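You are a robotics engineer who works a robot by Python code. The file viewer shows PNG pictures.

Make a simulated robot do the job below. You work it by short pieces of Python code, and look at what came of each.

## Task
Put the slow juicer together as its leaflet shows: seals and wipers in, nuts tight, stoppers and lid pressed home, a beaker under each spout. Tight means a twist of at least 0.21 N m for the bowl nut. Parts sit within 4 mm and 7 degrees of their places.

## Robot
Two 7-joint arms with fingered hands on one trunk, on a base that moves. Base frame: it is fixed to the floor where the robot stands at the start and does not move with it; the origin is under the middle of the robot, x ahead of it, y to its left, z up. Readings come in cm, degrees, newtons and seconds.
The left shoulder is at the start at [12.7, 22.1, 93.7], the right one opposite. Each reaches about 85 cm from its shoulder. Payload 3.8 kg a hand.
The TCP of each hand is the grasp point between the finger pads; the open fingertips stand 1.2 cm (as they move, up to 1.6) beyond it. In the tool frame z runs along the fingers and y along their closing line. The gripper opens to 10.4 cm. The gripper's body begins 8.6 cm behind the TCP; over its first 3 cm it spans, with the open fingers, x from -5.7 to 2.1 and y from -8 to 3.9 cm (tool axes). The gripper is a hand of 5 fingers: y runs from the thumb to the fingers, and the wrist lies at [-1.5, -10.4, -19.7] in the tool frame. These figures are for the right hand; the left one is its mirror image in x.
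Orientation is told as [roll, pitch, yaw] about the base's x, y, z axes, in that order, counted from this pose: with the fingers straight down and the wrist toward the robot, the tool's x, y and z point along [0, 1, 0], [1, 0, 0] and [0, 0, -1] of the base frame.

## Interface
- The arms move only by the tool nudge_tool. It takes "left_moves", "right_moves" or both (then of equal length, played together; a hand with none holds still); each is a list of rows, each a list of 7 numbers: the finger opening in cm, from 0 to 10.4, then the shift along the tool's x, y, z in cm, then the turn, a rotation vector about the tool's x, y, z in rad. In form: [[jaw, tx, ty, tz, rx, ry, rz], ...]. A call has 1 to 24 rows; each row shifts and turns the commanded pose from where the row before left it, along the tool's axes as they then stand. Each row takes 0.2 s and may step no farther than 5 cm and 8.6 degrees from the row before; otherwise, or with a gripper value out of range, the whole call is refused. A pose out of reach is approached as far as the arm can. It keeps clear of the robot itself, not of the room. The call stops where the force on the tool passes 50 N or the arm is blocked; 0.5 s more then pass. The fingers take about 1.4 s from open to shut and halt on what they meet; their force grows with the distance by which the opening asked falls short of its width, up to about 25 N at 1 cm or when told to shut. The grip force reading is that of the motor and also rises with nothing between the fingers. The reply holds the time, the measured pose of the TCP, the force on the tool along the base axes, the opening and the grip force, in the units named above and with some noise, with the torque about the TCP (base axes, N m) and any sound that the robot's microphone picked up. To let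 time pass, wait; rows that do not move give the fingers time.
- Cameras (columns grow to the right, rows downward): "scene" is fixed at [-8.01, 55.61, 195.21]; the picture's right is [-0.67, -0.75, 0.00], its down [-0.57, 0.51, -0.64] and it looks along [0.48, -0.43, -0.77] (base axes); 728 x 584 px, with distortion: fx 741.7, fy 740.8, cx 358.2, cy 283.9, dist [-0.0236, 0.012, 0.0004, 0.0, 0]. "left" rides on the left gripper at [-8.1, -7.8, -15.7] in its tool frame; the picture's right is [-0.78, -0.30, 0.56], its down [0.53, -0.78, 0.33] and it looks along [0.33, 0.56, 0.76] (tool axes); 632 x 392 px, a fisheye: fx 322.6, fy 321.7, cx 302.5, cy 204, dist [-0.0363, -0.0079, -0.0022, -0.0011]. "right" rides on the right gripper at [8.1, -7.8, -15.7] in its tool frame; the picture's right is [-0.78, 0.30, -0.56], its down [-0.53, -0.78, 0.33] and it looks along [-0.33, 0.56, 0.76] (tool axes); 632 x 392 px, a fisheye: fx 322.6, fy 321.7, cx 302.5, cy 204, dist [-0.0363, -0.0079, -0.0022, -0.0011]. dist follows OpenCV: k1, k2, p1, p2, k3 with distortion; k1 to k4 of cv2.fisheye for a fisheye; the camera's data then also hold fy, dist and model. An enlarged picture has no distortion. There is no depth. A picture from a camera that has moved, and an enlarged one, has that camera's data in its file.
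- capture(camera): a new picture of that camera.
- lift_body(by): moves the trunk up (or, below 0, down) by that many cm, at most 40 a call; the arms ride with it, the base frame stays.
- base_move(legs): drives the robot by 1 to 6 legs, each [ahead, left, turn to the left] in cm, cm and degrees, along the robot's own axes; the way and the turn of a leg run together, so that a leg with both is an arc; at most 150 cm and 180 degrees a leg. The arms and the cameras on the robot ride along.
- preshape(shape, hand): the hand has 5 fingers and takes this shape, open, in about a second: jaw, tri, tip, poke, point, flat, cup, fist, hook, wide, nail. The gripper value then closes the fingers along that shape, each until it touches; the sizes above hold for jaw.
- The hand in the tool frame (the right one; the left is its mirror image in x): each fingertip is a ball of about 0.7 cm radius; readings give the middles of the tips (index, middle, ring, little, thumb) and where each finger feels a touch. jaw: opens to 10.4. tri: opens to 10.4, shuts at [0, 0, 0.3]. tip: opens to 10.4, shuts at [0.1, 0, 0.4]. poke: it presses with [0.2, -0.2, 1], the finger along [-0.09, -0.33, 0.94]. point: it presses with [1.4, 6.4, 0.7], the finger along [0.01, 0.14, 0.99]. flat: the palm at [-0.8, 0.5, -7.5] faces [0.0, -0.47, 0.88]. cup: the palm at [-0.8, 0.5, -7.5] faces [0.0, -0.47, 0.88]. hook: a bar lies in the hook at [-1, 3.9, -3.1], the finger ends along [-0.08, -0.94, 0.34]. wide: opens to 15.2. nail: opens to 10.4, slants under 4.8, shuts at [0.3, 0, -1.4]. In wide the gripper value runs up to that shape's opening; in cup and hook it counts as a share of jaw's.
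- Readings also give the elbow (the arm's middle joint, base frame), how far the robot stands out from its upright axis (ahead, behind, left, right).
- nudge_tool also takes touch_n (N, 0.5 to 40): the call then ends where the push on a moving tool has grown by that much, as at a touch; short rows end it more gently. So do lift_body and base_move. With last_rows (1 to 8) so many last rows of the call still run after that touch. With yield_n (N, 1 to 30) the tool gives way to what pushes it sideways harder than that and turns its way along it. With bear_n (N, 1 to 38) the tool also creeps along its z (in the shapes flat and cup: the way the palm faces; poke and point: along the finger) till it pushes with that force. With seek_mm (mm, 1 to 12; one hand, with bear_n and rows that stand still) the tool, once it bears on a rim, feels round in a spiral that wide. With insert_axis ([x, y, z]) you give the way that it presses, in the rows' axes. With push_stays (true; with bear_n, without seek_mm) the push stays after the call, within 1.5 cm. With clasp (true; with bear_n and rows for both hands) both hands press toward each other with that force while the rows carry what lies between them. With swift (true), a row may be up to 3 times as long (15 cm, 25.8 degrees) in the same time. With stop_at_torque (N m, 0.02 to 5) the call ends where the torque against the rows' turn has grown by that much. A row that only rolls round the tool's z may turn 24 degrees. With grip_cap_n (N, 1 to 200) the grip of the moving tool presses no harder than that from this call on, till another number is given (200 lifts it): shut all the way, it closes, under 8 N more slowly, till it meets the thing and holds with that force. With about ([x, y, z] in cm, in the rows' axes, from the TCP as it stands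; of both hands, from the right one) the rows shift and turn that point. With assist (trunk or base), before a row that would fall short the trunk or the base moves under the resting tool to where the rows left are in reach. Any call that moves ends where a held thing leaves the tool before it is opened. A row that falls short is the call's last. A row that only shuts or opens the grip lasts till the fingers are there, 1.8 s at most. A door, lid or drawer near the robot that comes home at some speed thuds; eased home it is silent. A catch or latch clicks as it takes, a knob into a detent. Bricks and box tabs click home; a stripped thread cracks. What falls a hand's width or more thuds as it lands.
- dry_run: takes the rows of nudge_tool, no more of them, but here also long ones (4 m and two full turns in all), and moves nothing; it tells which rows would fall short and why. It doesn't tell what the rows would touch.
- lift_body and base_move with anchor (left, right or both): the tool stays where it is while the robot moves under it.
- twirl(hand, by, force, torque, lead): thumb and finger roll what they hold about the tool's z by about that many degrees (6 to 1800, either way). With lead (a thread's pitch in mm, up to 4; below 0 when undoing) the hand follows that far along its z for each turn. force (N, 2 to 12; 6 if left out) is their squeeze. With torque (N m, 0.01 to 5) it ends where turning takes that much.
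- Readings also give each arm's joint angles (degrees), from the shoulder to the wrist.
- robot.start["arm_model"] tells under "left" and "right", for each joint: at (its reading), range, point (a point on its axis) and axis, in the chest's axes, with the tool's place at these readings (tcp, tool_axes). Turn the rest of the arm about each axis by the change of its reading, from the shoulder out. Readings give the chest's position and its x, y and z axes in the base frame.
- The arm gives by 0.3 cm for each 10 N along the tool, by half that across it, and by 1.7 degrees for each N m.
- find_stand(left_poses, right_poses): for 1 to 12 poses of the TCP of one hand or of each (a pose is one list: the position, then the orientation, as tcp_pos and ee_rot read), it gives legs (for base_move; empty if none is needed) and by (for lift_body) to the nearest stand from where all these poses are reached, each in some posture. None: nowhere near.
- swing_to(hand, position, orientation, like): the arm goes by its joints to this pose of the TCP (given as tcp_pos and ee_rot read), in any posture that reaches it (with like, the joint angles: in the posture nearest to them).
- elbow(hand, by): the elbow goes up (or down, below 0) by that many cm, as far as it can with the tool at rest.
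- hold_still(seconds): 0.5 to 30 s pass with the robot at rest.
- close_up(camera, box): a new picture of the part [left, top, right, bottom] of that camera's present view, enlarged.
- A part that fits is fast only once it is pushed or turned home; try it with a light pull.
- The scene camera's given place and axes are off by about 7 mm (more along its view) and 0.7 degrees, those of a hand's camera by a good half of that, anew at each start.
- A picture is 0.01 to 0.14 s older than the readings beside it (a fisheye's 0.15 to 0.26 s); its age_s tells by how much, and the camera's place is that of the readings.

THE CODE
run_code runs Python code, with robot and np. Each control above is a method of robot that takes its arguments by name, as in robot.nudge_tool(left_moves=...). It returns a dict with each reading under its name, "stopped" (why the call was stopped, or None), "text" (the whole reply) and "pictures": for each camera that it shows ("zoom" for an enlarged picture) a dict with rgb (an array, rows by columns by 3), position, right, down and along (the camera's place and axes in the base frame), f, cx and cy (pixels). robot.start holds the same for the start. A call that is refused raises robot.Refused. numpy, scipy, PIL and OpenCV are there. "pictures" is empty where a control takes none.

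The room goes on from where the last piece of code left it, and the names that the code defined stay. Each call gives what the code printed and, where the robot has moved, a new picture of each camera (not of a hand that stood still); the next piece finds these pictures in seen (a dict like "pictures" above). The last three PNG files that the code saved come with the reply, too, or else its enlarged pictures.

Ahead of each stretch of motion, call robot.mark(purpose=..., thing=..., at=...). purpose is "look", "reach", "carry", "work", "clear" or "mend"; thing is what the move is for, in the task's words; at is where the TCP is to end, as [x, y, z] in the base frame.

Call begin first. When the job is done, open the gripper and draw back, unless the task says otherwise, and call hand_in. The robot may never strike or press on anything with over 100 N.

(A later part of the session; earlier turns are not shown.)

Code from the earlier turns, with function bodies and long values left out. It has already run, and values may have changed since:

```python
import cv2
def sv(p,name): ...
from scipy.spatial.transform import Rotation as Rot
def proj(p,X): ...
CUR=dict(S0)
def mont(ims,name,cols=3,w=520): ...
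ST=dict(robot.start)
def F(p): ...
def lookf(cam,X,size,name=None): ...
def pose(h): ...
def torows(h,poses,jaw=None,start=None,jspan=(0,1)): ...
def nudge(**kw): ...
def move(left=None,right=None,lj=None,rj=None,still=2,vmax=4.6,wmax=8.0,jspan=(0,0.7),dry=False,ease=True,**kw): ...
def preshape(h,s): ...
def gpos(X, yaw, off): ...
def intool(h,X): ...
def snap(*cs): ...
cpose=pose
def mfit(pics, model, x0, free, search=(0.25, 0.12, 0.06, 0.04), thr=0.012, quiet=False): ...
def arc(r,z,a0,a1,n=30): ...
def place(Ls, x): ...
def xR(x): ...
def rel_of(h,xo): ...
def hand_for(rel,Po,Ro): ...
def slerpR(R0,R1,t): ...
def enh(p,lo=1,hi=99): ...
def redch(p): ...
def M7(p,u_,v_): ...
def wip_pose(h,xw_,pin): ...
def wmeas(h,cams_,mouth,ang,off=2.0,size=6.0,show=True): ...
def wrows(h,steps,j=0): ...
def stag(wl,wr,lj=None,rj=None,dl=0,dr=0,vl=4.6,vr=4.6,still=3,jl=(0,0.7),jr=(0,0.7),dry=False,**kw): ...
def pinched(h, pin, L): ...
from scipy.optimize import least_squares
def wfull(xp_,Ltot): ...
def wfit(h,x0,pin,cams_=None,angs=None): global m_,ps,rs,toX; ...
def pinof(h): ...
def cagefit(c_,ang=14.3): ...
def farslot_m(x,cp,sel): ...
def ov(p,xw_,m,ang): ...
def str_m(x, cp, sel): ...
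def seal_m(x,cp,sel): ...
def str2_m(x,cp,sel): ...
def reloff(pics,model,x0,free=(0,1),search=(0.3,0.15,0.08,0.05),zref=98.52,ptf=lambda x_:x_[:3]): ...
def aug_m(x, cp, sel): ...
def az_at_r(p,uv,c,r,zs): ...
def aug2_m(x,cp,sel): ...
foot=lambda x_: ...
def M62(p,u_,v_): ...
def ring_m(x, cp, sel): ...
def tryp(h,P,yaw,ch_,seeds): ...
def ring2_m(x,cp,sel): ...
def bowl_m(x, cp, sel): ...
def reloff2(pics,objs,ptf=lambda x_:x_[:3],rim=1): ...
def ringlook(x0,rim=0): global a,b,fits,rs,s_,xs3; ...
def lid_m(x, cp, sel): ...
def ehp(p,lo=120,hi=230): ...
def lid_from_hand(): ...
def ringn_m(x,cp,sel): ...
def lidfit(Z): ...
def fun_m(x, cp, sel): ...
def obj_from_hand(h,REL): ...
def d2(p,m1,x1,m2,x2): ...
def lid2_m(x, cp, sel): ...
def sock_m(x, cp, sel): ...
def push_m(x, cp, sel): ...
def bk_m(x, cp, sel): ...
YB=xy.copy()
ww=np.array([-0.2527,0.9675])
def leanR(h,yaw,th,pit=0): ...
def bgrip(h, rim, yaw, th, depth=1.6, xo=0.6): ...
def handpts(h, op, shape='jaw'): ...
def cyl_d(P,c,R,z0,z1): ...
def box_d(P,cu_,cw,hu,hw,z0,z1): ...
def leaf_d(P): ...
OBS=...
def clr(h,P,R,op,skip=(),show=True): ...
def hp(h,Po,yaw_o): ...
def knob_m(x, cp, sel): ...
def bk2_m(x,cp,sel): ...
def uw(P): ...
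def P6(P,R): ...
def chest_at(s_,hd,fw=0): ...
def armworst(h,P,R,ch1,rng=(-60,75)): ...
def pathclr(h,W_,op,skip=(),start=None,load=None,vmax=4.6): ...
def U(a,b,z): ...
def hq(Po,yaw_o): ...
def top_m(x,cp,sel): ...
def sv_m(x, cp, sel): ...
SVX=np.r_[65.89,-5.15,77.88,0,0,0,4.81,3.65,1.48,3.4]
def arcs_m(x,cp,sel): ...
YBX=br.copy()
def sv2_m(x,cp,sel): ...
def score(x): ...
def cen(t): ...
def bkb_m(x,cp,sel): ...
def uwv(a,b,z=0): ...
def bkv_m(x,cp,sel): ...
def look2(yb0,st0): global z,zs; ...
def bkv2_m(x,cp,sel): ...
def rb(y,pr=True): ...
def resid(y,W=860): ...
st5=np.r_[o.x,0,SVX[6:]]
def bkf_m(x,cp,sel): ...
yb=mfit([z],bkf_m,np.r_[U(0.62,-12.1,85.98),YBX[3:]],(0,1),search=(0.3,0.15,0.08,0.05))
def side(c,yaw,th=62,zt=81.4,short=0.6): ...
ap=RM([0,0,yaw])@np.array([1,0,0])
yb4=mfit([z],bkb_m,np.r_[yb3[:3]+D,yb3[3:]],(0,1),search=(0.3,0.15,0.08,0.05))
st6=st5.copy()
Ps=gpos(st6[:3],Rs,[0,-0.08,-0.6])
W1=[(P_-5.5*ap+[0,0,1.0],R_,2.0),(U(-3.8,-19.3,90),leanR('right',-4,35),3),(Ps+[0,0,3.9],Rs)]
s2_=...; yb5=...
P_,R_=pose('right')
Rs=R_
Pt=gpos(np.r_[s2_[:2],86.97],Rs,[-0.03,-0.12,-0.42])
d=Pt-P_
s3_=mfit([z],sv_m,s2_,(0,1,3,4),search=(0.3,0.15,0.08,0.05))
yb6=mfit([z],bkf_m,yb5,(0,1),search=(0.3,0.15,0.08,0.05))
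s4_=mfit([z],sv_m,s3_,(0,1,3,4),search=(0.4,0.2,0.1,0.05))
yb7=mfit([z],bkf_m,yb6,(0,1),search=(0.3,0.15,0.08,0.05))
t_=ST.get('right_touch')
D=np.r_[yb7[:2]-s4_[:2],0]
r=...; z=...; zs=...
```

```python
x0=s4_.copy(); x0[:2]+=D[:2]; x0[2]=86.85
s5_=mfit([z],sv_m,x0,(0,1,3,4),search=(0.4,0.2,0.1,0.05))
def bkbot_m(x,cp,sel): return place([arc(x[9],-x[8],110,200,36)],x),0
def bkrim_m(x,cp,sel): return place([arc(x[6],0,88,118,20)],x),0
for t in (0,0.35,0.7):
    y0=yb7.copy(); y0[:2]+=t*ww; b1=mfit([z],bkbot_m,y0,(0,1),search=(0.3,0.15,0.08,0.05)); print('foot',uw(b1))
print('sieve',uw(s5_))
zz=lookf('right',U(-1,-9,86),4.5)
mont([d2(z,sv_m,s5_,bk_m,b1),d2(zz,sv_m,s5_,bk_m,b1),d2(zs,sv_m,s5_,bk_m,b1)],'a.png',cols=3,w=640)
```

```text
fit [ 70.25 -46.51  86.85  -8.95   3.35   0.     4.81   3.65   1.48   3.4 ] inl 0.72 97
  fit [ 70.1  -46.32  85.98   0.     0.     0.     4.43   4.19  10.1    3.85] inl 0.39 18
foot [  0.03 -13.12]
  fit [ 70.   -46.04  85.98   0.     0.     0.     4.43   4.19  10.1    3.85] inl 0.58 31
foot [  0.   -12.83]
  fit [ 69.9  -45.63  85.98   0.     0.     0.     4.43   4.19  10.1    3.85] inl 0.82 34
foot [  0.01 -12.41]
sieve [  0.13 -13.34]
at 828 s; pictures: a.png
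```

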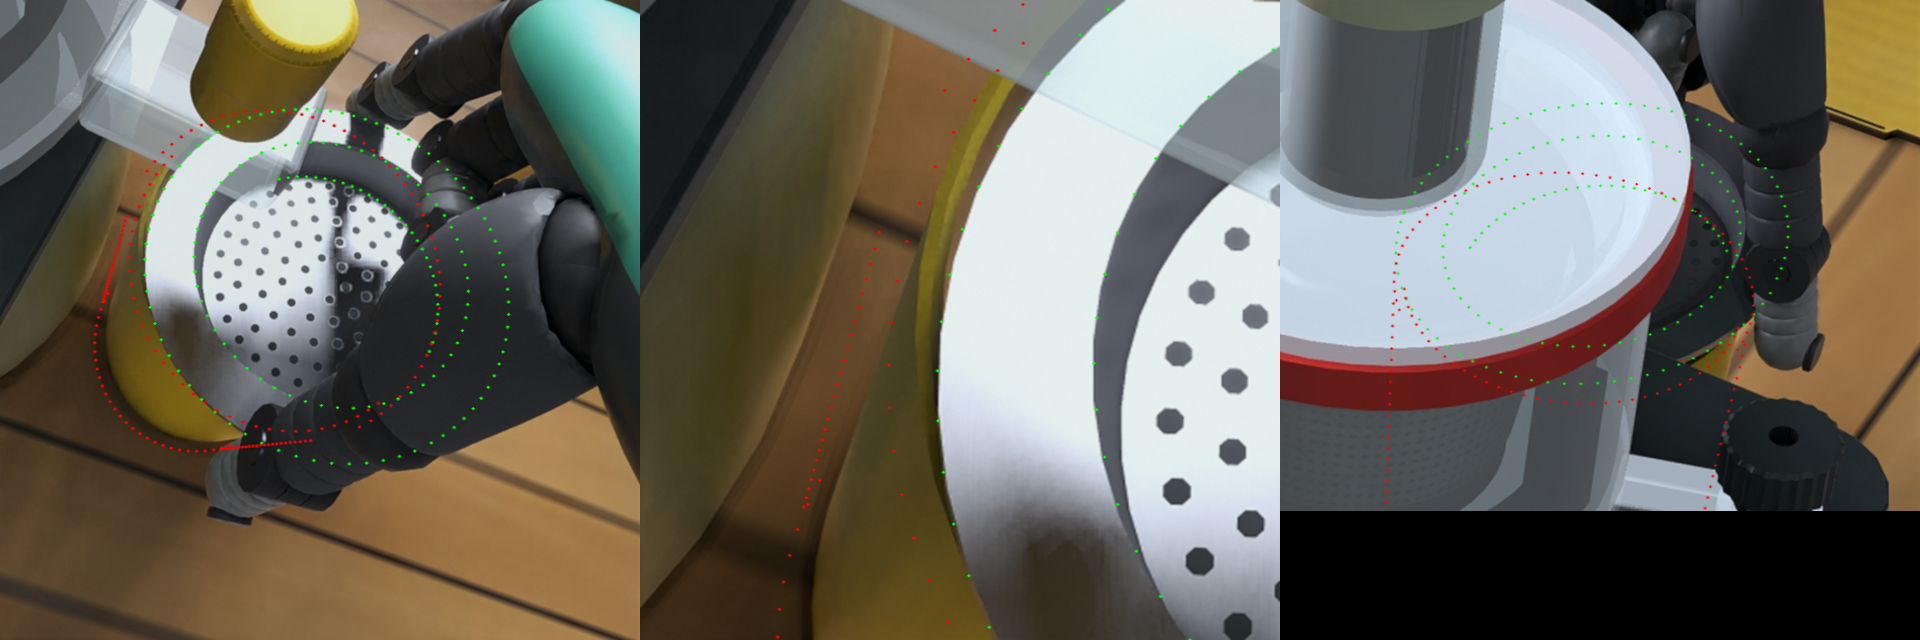

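```python
def fitb(sets,y0,tilt=True):
    def rb(y):
        t=y[2:4] if tilt else np.zeros(2)
        x=np.r_[y[:2],85.98+0.067*np.hypot(*t),t,0,YBX[6:]]; L=place([arc(4.4,0,0,359.5,720),arc(4.19,0,0,359.5,720),arc(3.85,-10.1,0,359.5,720)],x); out=[]
        for p,W_,off,ci,pt in sets:
            q=F(p); k=max(p['rgb'].shape[:2])/W_; sc=q['f']/np.linalg.norm(x[:3]-q['position'])
            out+=list(np.linalg.norm((np.array(pt,float)-[off,0])[:,None]*k-proj(q,L[ci])[None],axis=2).min(1)/sc)
        return np.r_[out,0.003*y[2:4]]
    o=least_squares(rb,y0,diff_step=1e-4); y=o.x; t=y[2:4] if tilt else np.zeros(2); x=np.r_[y[:2],85.98+0.067*np.hypot(*t),t,0,YBX[6:]]
    print(np.round(x[:5],2),'res %.2f'%np.abs(o.fun).max(),'rim',uw(x),'foot',uw(x[:3]+xR(x)@np.array([0,0,-10.1]))); return x
sets=[(z,640,0,2,[(107,340),(115,385),(140,418),(175,437),(215,441)]),(zz,640,640,0,[(918,300),(925,220),(950,140),(990,72),(920,400)]),(zz,640,640,1,[(948,240),(975,150),(1010,82)])]
xb=fitb(sets,[70.3,-45.9,-0.5,0.5]); xb0=fitb(sets,[70.3,-45.9,0.1,0.1],tilt=False)
Q=np.concatenate(place([arc(4.81,-0.12,0,358,180)],s5_)); i=Q[:,2].argmin(); print('flange low',Q[i],'dist from beaker axis',np.hypot(*(Q[i,:2]-xb[:2])), 'max r', np.hypot(*(Q[:,:2]-xb[:2]).T).min())
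mont([d2(z,sv_m,s5_,bk_m,xb),d2(zz,sv_m,s5_,bk_m,xb),d2(zs,sv_m,s5_,bk_m,xb)],'a.png',cols=3,w=640)
```

```text
[ 70.43 -45.71  86.03  -0.29   0.72] res 0.05 rim [  0.5  -12.62] foot [  0.37 -12.64]
[ 70.34 -45.76  85.98   0.     0.  ] res 0.05 rim [  0.41 -12.64] foot [  0.41 -12.64]
flange low [ 71.86 -42.07  85.93] dist from beaker axis 3.9196598252462365 max r 3.9133117332954184
at 828 s; pictures: a.png
```

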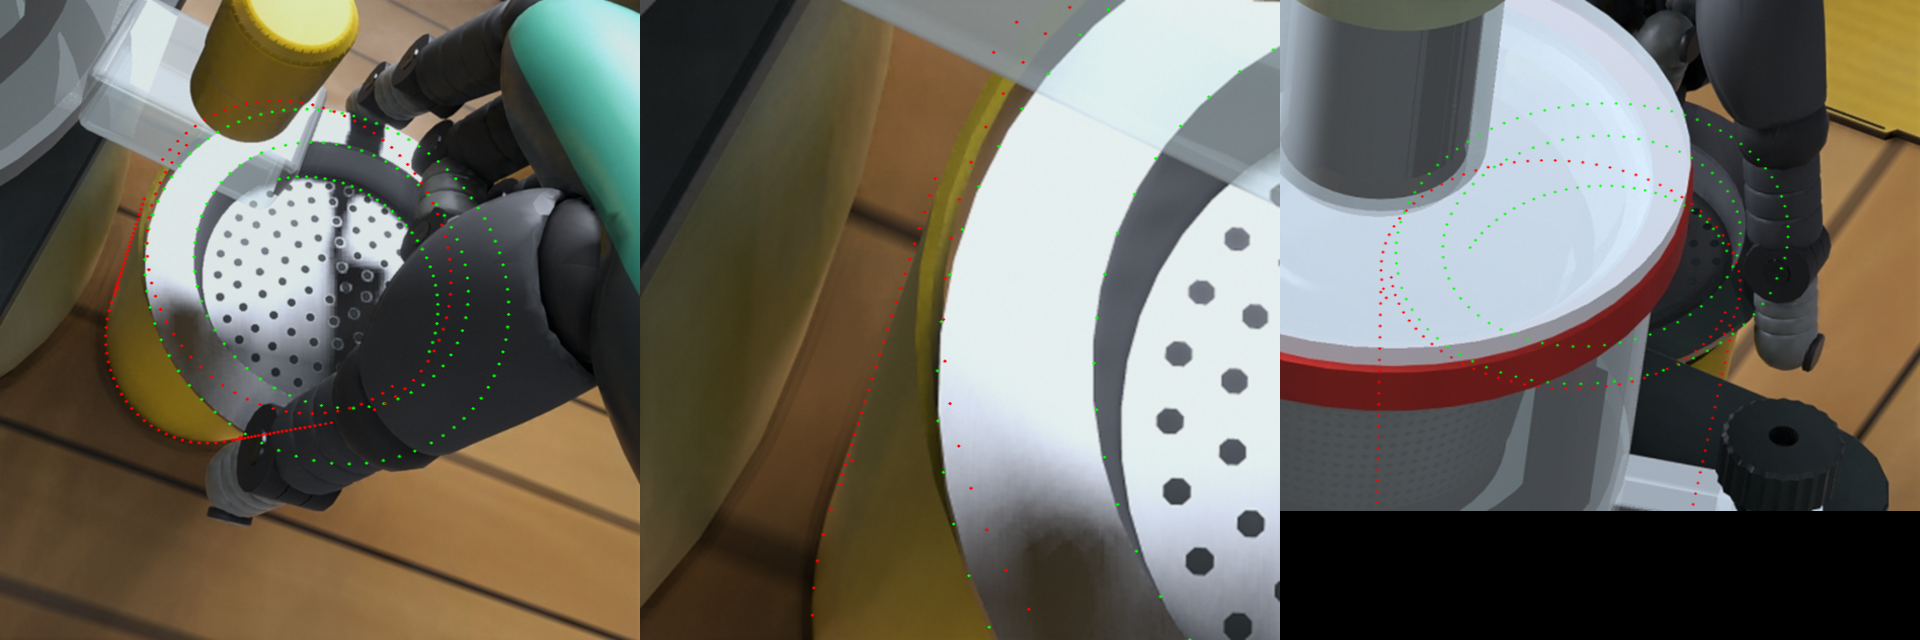

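```python
robot.mark(purpose='mend',thing='sieve',at=[70.3,-45.8,86.3])
r=nudge(right_moves=[[10.4,0,0,0,0,0,0]]+wrows('right',[[0.05,0.0,-0.3],[0,0,-0.25]],10.4)+[[10.4,0,0,0,0,0,0]]+[[8.7,0,0,0,0,0,0]]*2,grip_cap_n=4); print(ST['right_fingertips'])
snap('right'); z=lookf('right',[70,-46.3,86],14)
s6_=mfit([z],sv_m,s5_,(0,1,3,4),search=(0.3,0.15,0.08,0.05)); yb8=mfit([z],bkf_m,xb0,(0,1),search=(0.25,0.12,0.08,0.05)); print('beaker',uw(yb8),'sieve',uw(s6_),intool('right',s6_))
sv(d2(z,sv_m,s6_,bk_m,yb8),'a.png')
```

```text
t 831.5 stopped: None
   | left_mean force: [-0.06, 0.08, -0.14]
   | right_mean force: [-0.42, 0.06, 1.05]
   | right_touch: [[-0.04, 4.67, -0.26], -, -, -, [0.05, -4.69, -0.98]]
   | right joints allow a turn about the tool's z of: [160.0, -40.0]
right P [ 70.25 -46.34  86.29] rpy [12.1, -0.2, 14.2] F [-1.0, -0.1, 1.8] T [0.05, -0.06, 0.05] open 9.45 grip 3.9 {'right_touch': [[-0.04, 4.67, -0.26], None, None, None, [0.05, -4.69, -0.98]]} q [ 122  114 -113   74  110  -58  -30]
[[0.03, 5.39, 0.42], [-0.86, -0.43, -5.38], [-2.54, -0.73, -6.07], [-3.58, -0.64, -6.67], [0.12, -5.58, 0.3]]
  fit [ 70.33 -46.63  86.85  -7.31   3.44   0.     4.81   3.65   1.48   3.4 ] inl 0.74 86
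  fit [ 70.5  -45.89  85.98   0.     0.     0.     4.43   4.19  10.1    3.85] inl 0.73 48
beaker [  0.54 -12.81] sieve [  0.18 -13.49] [-0.18  0.01 -0.61]
at 832 s; pictures: scene, right, a.png
```

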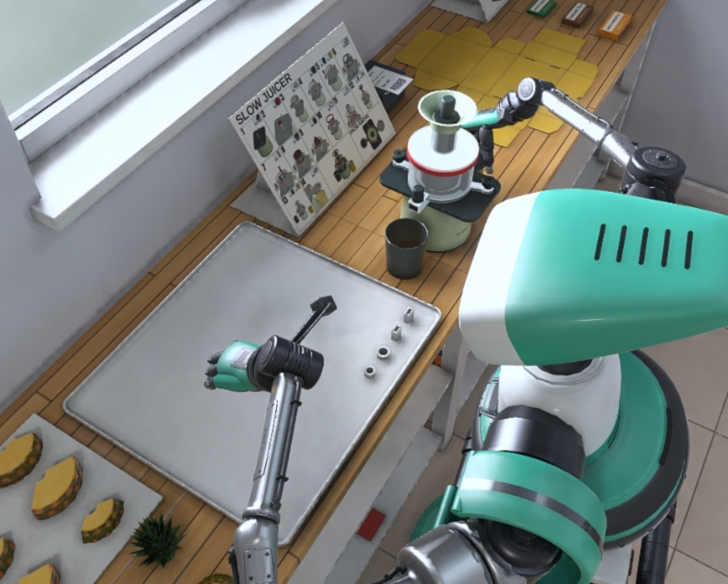

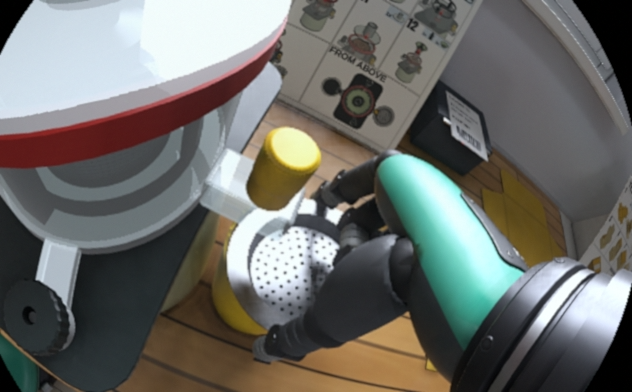

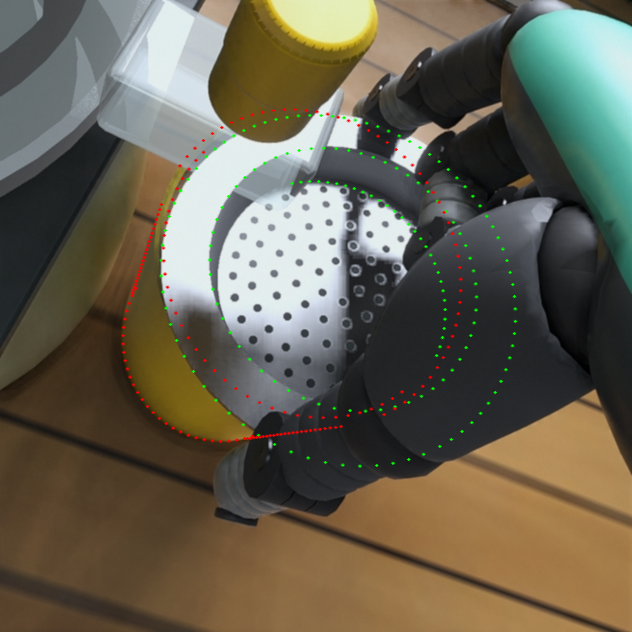

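```python
xo=s6_.copy(); xo[3:5]=[-8.2,3.0]; REL=rel_of('right',xo); Ro=xR(xo); c0=xo[:3]; c1=np.r_[yb8[:2],87.55]
poses=[hand_for(REL,c0+[0,0,0.35],Ro),hand_for(REL,c0+[0,0,0.7],slerpR(Ro,np.eye(3),0.25) if False else Rot.from_rotvec(0.75*Rot.from_matrix(Ro).as_rotvec()).as_matrix())]
for f,g,zc in ((0.3,0.45,87.7),(0.7,0.15,87.7),(1,0,87.5),(1,0,87.15),(1,0,86.85)):
    poses.append(hand_for(REL,np.r_[c0[:2]+f*(c1[:2]-c0[:2]),zc],Rot.from_rotvec(g*Rot.from_matrix(Ro).as_rotvec()).as_matrix()))
clr('right',*poses[-1],9.6,skip=('yb','sieve'))
r=nudge(right_moves=torows('right',poses,8.7)+[[8.7,0,0,0,0,0,0]]*3,touch_n=2.5)
snap('right'); z=lookf('right',[70,-46.3,86],14); x0=np.r_[obj_from_hand('right',REL),SVX[6:]]; print(np.round(x0[:5],2))
s7_=mfit([z],sv_m,x0,(0,1,3,4),search=(0.3,0.15,0.08,0.05)); yb9=mfit([z],bkbot_m,yb8,(0,1),search=(0.2,0.12,0.08,0.05)); print('beaker',uw(yb9),'sieve',uw(s7_),intool('right',s7_))
sv(d2(z,sv_m,s7_,bk_m,yb9),'a.png')
```

```text
clear {'spouts': 2.9, 'stopY': 3.4, 'plate': 4.5, 'bowl': 4.9}
t 835.8 stopped: stopped in row 7 (right hand): the force on the tool changed by as much as was asked; the commanded pose now lies on the row's line, as far along as the tool got
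   | right_touch: [[-0.2, 4.67, 1.01], -, -, -, [0.1, -3.99, -1.06]]
   | right joints allow a turn about the tool's z of: [160.0, -30.0]
   | stopped in row 7 (right hand): the force on the tool changed by as much as was asked; the commanded pose now lies on the row's line, as far along as the tool got
right P [ 70.38 -45.53  86.97] rpy [19.0, -5.2, 13.9] F [0.8, -1.0, 1.7] T [0.01, -0.03, -0.01] open 9.18 grip 4.0 {'right_touch': [[-0.2, 4.67, 1.01], None, None, None, [0.1, -3.99, -1.06]]} q [ 127  115 -115   71  118  -59  -34]
[ 70.43 -45.9   87.49  -0.3   -0.17]
  fit [ 70.41 -46.04  87.49  -1.12   0.27   0.     4.81   3.65   1.48   3.4 ] inl 0.65 65
  fit [ 70.6  -45.69  85.98   0.     0.     0.     4.43   4.19  10.1    3.85] inl 0.74 34
beaker [  0.68 -12.64] sieve [  0.4  -12.93] [-0.3  -0.05 -0.66]
at 836 s; pictures: scene, right, a.png
```

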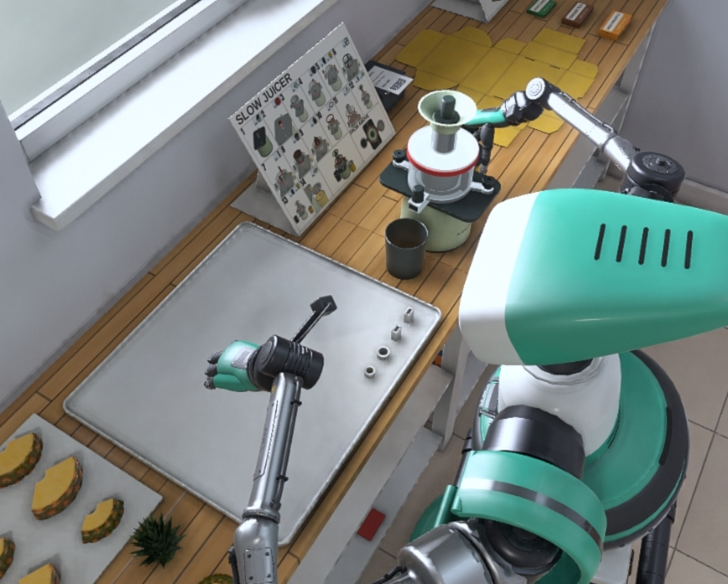

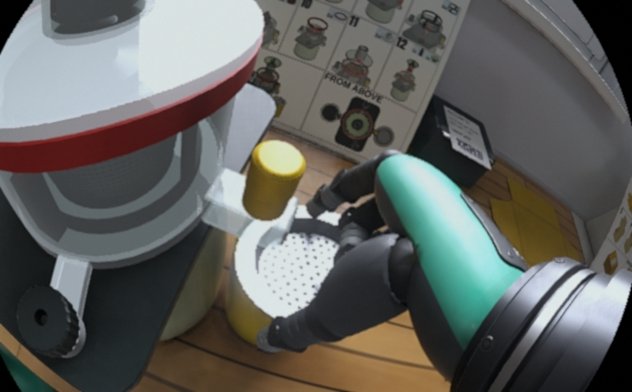

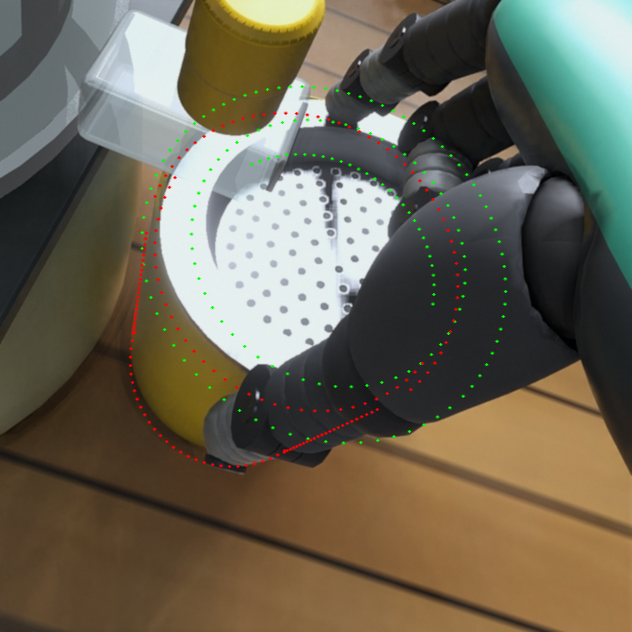

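```python
snap('right','scene'); z=lookf('right',[70.6,-45.8,84.5],12); zs=lookf('scene',[70,-46,86.5],11)
mont([z,enh(z) if not isinstance(enh(z),dict) else enh(z)['rgb'],zs],'a.png',cols=3,w=800) if False else mont([z,zs],'a.png',cols=2,w=900)
print(ST['right_fingertips'])
```

```text
[[0.12, 4.65, 0.52], [-0.96, -0.29, -5.54], [-2.47, -0.42, -6.32], [-3.59, -0.64, -6.82], [-0.04, -4.88, 0.41]]
at 839 s; pictures: a.png
```

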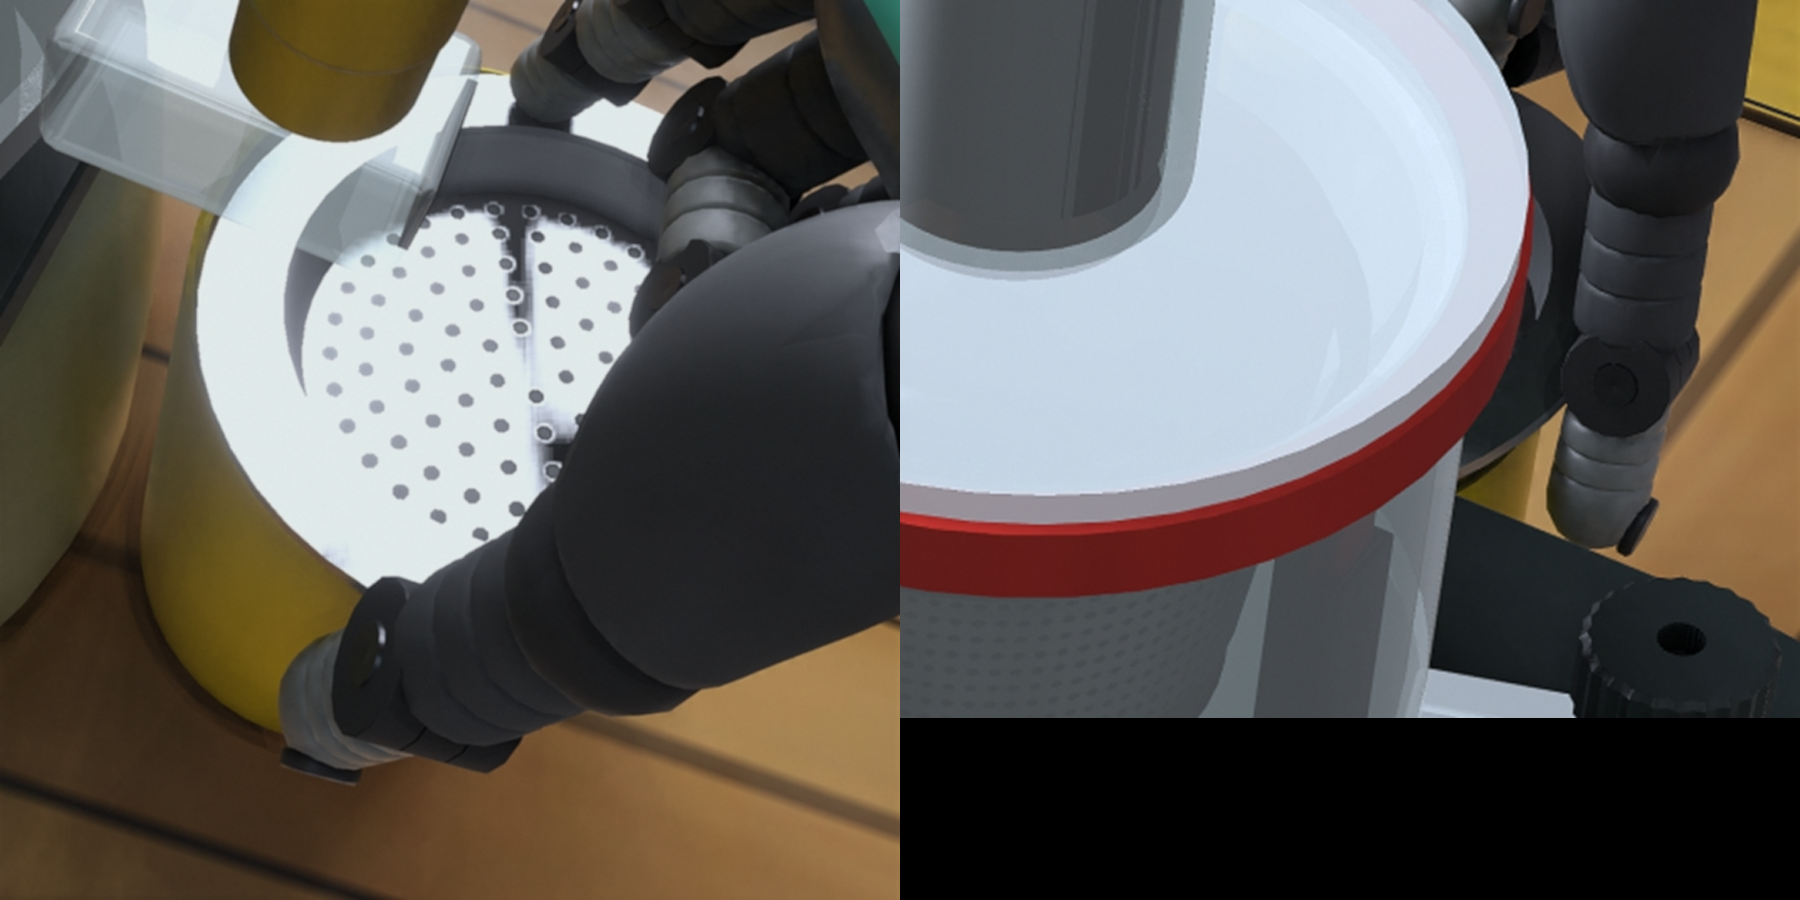

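```python
pics=[z,zs]; fp=[F(p) for p in pics]
PTS=[([(196,320),(203,250),(222,205),(205,395),(245,480),(310,555),(360,590),(490,75),(655,103)],[(284,310),(298,230),(305,395),(490,127),(570,132),(650,165),(345,175)],0),
([(1515,92),(1575,133),(1555,408),(1515,440),(1465,468)],[(1540,210),(1552,260),(1538,318)],900)]
o=least_squares(lambda y:resid(y,900),[71,-45.8,87,-5,10],loss='soft_l1',f_scale=0.05,diff_step=1e-4); print(o.x,np.median(o.fun)); s8_=np.r_[o.x,0,SVX[6:]]
sets=[(z,900,0,2,[(142,560),(155,630),(190,685),(240,720),(280,735)]),(z,900,0,0,[(190,262),(205,212),(490,69)])]
xb=fitb(sets,[71,-45.5,-0.5,0.5]); xb0=fitb(sets,[71,-45.5,0.1,0.1],tilt=False)
print('sieve',uw(s8_),'in tool',intool('right',s8_))
Q=np.concatenate(place([arc(4.81,-0.12,0,358,180)],s8_)); i=Q[:,2].argmin(); print('flange low',Q[i],'dist from beaker axis',np.hypot(*(Q[i,:2]-xb[:2])))
mont([d2(z,sv_m,s8_,bk_m,xb),d2(zs,sv_m,s8_,bk_m,xb)],'a.png',cols=2,w=800)
```

```text
[ 71.05 -46.1   87.25 -11.17   6.2 ] 0.02008936746901025
[ 71.3  -45.42  86.15   0.03   2.47] res 0.05 rim [  1.42 -12.55] foot [  1.   -12.44]
[ 71.   -45.46  85.98   0.     0.  ] res 0.22 rim [  1.12 -12.52] foot [  1.12 -12.52]
sieve [  1.01 -13.15] in tool [-0.59  0.54 -0.45]
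flange low [ 73.38 -42.06  86.07] dist from beaker axis 3.952595023646891
at 839 s; pictures: a.png
```

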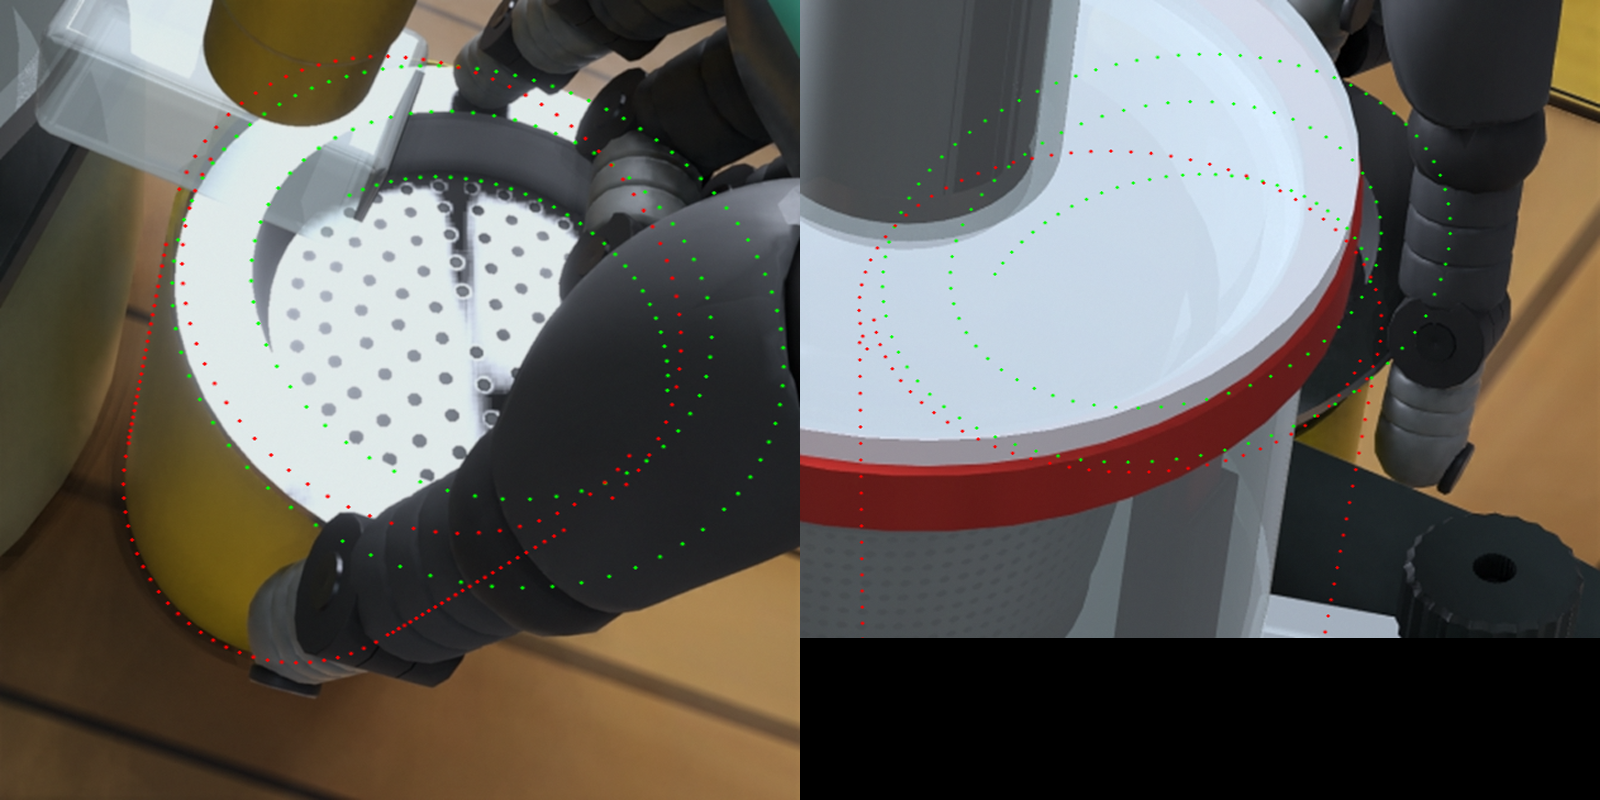

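```python
import inspect
snap('scene','right','left')
print(pose('right'), ST['right_fingertips'], ST.get('right_force'), {k:v for k,v in ST.items() if 'touch' in k})
print('xb',xb,'s8',s8_)
c_=U(1.0,-13.0,86.5)
a=lookf('scene',c_,20); b=lookf('right',c_,18)
mont([a,b,CUR['right'],CUR['scene']],'m.png',2,760)
print(OBS.keys())
```

```text
(array([ 70.38, -45.53,  86.97]), array([[-0.26,  0.97,  0.  ],
       [ 0.91,  0.24,  0.34],
       [ 0.32,  0.09, -0.94]])) [[0.12, 4.65, 0.52], [-0.96, -0.29, -5.54], [-2.47, -0.42, -6.32], [-3.59, -0.64, -6.82], [-0.04, -4.88, 0.41]] None {'right_touch': [[-0.2, 4.67, 1.01], None, None, None, [0.1, -3.99, -1.06]]}
xb [ 71.3  -45.42  86.15   0.03   2.47   0.     4.43   4.19  10.1    3.85] s8 [ 71.05 -46.1   87.25 -11.17   6.2    0.     4.81   3.65   1.48   3.4 ]
dict_keys(['base', 'plate', 'bowl', 'funnel', 'spouts', 'stopD', 'stopY', 'leaflet', 'yb', 'db', 'cyl', 'top', 'nutN', 'nutN2', 'sieve'])
at 841 s; pictures: m.png
```

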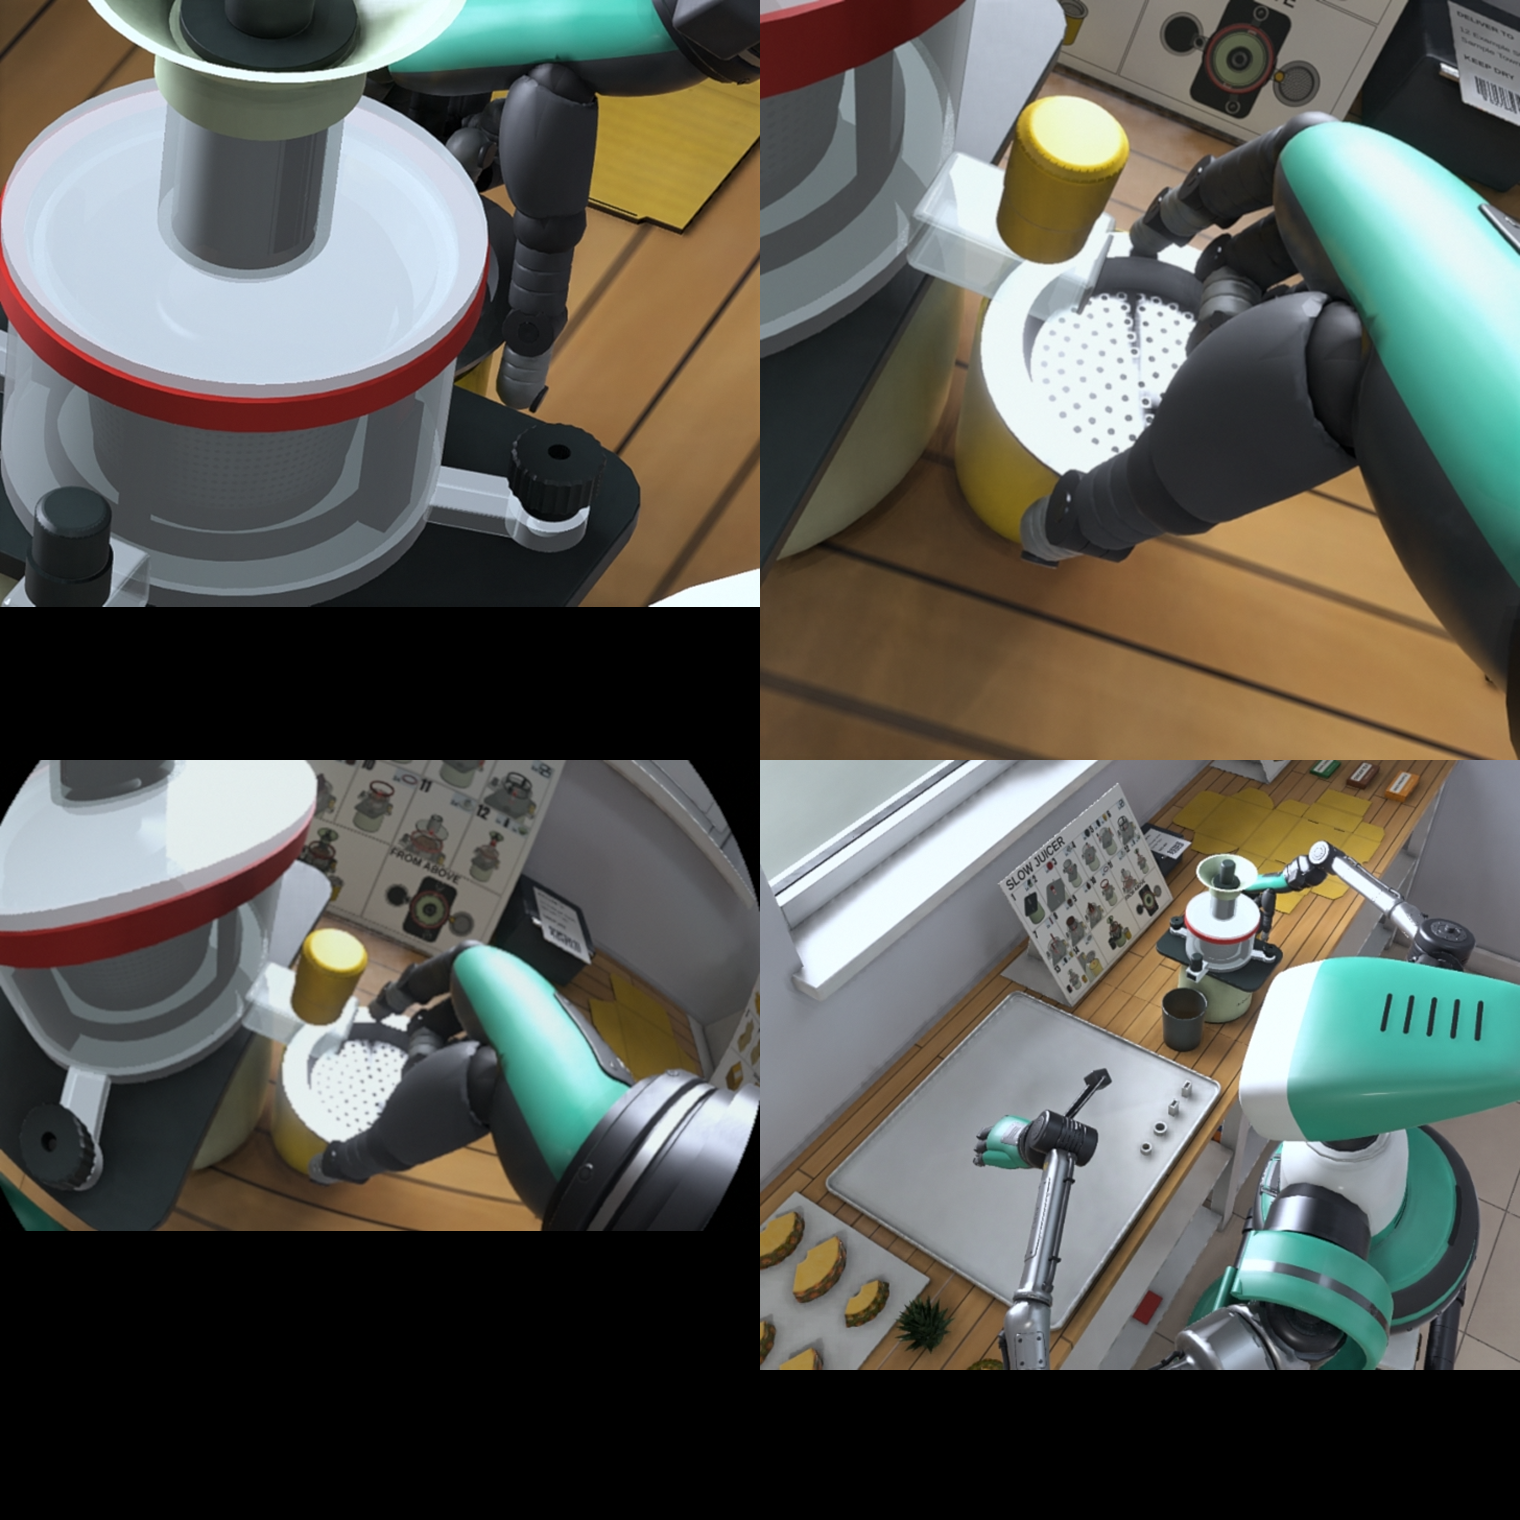

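```python
print(ST['left_fingertips'],ST['left_opening'],ST['right_opening'])
def tpt(h,v): P,R=cpose(h); return P+R@np.array(v,float)
a=lookf('left',tpt('left',[0,5.9,-2]),8); b=lookf('right',tpt('right',[0.3,4.8,-2]),8)
c=lookf('scene',tpt('left',[0,0,-3]),20); d=lookf('left',tpt('left',[0,-6,-2]),8)
def grid(p,h,x0,ys,zs):
    im=p['rgb'].copy(); q=F(p)
    for y in ys:
        for z in zs:
            u=proj(q,tpt(h,[x0,y,z]))[0]
            if np.abs(u).max()<4000:
                cv2.circle(im,(int(u[0]),int(u[1])),3,(255,0,0),-1)
                if z==0 or y==ys[0]: cv2.putText(im,'%d,%d'%(y,z),(int(u[0])+3,int(u[1])),0,0.45,(255,255,0),1)
    return im
ims=[grid(a,'left',-0.6,range(3,9),range(-7,2)),grid(b,'right',0.3,range(2,8),range(-7,2)),c,grid(d,'left',0,range(-8,-3),range(-5,2)) if d else None]
mont(ims,'m.png',2,760)
```

```text
[[-0.63, 5.78, 0.27], [1.06, 5.88, 0.35], [2.83, 5.97, -0.01], [4.26, 5.7, -1.95], [0.03, -5.89, 0.18]] 9.63 9.18
at 844 s; pictures: m.png
```

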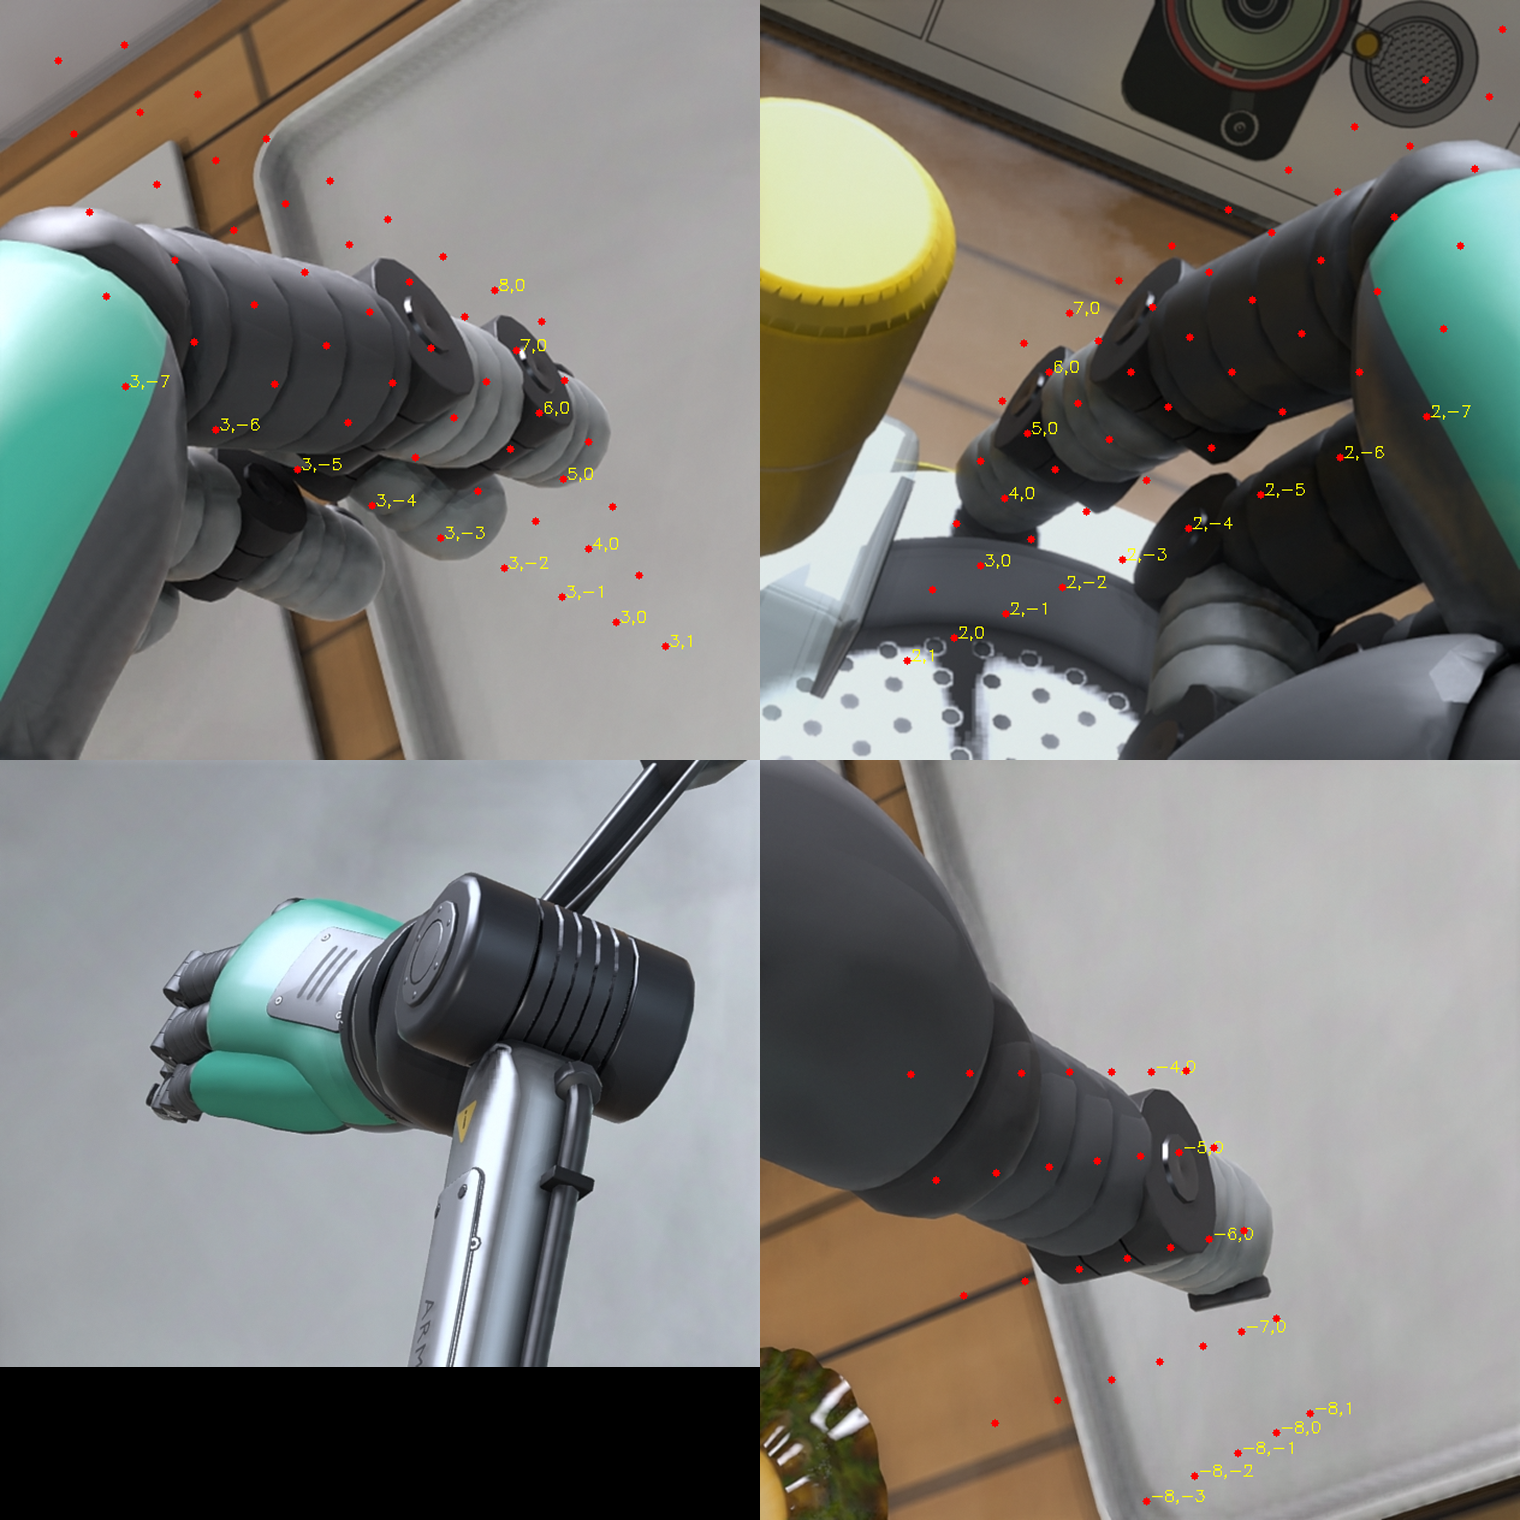

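```python
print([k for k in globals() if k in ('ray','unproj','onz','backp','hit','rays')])
def rayt(p,h,u,v):
    q=F(p); s=p['rgb'].shape[1]/760 if p['rgb'].shape[1]>=p['rgb'].shape[0] else p['rgb'].shape[0]/760
    d=np.array(q['along'])+np.array(q['right'])*(u*s-q['cx'])/q['f']+np.array(q['down'])*(v*s-q['cy'])/q['f']
    P,R=cpose(h); return R.T@(np.array(q['position'])-P),R.T@d
def onx(p,h,u,v,x):
    o,d=rayt(p,h,u,v); return np.round(o+d*(x-o[0])/d[0],2)
print(a['rgb'].shape)
# grid was drawn on the unscaled picture, montage scaled to 760
for nm,p,h,pts in (('Lindex',a,'left',[((535,365),-1.45),((425,325),-1.55),((558,432),-0.63)]),('Rindex',b,'right',[((265,400),1.0),((380,320),1.15),((245,483),0.12)]),('Lthumb',d,'left',[((420,410),-0.95),((455,470),0)])):
    print(nm,[onx(p,h,*uv,x) for uv,x in pts])
sv(CUR['right']['rgb'],'m.png')
```

```text
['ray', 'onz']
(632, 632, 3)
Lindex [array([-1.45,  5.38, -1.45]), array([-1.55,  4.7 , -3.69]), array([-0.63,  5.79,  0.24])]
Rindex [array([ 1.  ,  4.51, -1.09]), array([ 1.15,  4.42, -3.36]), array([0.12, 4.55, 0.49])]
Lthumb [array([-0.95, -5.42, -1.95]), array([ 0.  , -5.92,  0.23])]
at 844 s; pictures: m.png
```

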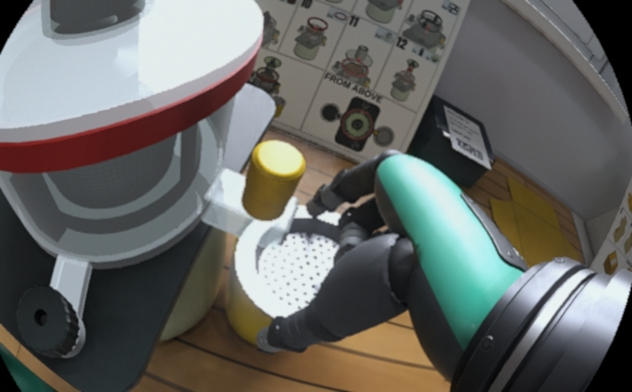

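```python
P,R=pose('right')
robot.mark(purpose='mend',thing='sieve',at=list(map(float,P+[0,0,1.4])))
rows=wrows('right',[[0,0,0.25],[0,0,0.3],[0,0,0.35],[0,0,0.3],[0,0,0.2],[0,0,0],[0,0,0]],10.4)
for r_,j in zip(rows,[9.1,9.6,10.1]): r_[0]=j
r=nudge(right_moves=rows)
print(ST['right_fingertips'])
snap('scene','right')
c_=U(1.0,-13.0,85.5)
pics=[lookf('right',c_,16),lookf('scene',c_,18)]
mont([pics[0],pics[1],d2(pics[0],sv_m,s8_,bk_m,xb0),d2(pics[1],sv_m,s8_,bk_m,xb0)],'m.png',2,760)
print(xb0)
```

```text
t 845.5 stopped: None
   | left_mean force: [-0.21, -0.25, -0.18]
   | right_mean force: [0.04, 0.1, 0.23]
   | right joints allow a turn about the tool's z of: [160.0, -30.0]
right P [ 70.34 -45.52  88.28] rpy [18.8, -5.0, 13.9] F [0.1, 1.2, -0.6] T [0.01, -0.01, -0.02] open 9.9 grip 0.0 {} q [ 126  115 -112   72  117  -60  -33]
[[0.12, 5.63, 0.29], [-0.87, -0.34, -4.73], [-2.38, -0.79, -5.49], [-3.66, -0.83, -6.16], [-0.04, -6.03, 0.2]]
[ 71.   -45.46  85.98   0.     0.     0.     4.43   4.19  10.1    3.85]
at 846 s; pictures: scene, right, m.png
```

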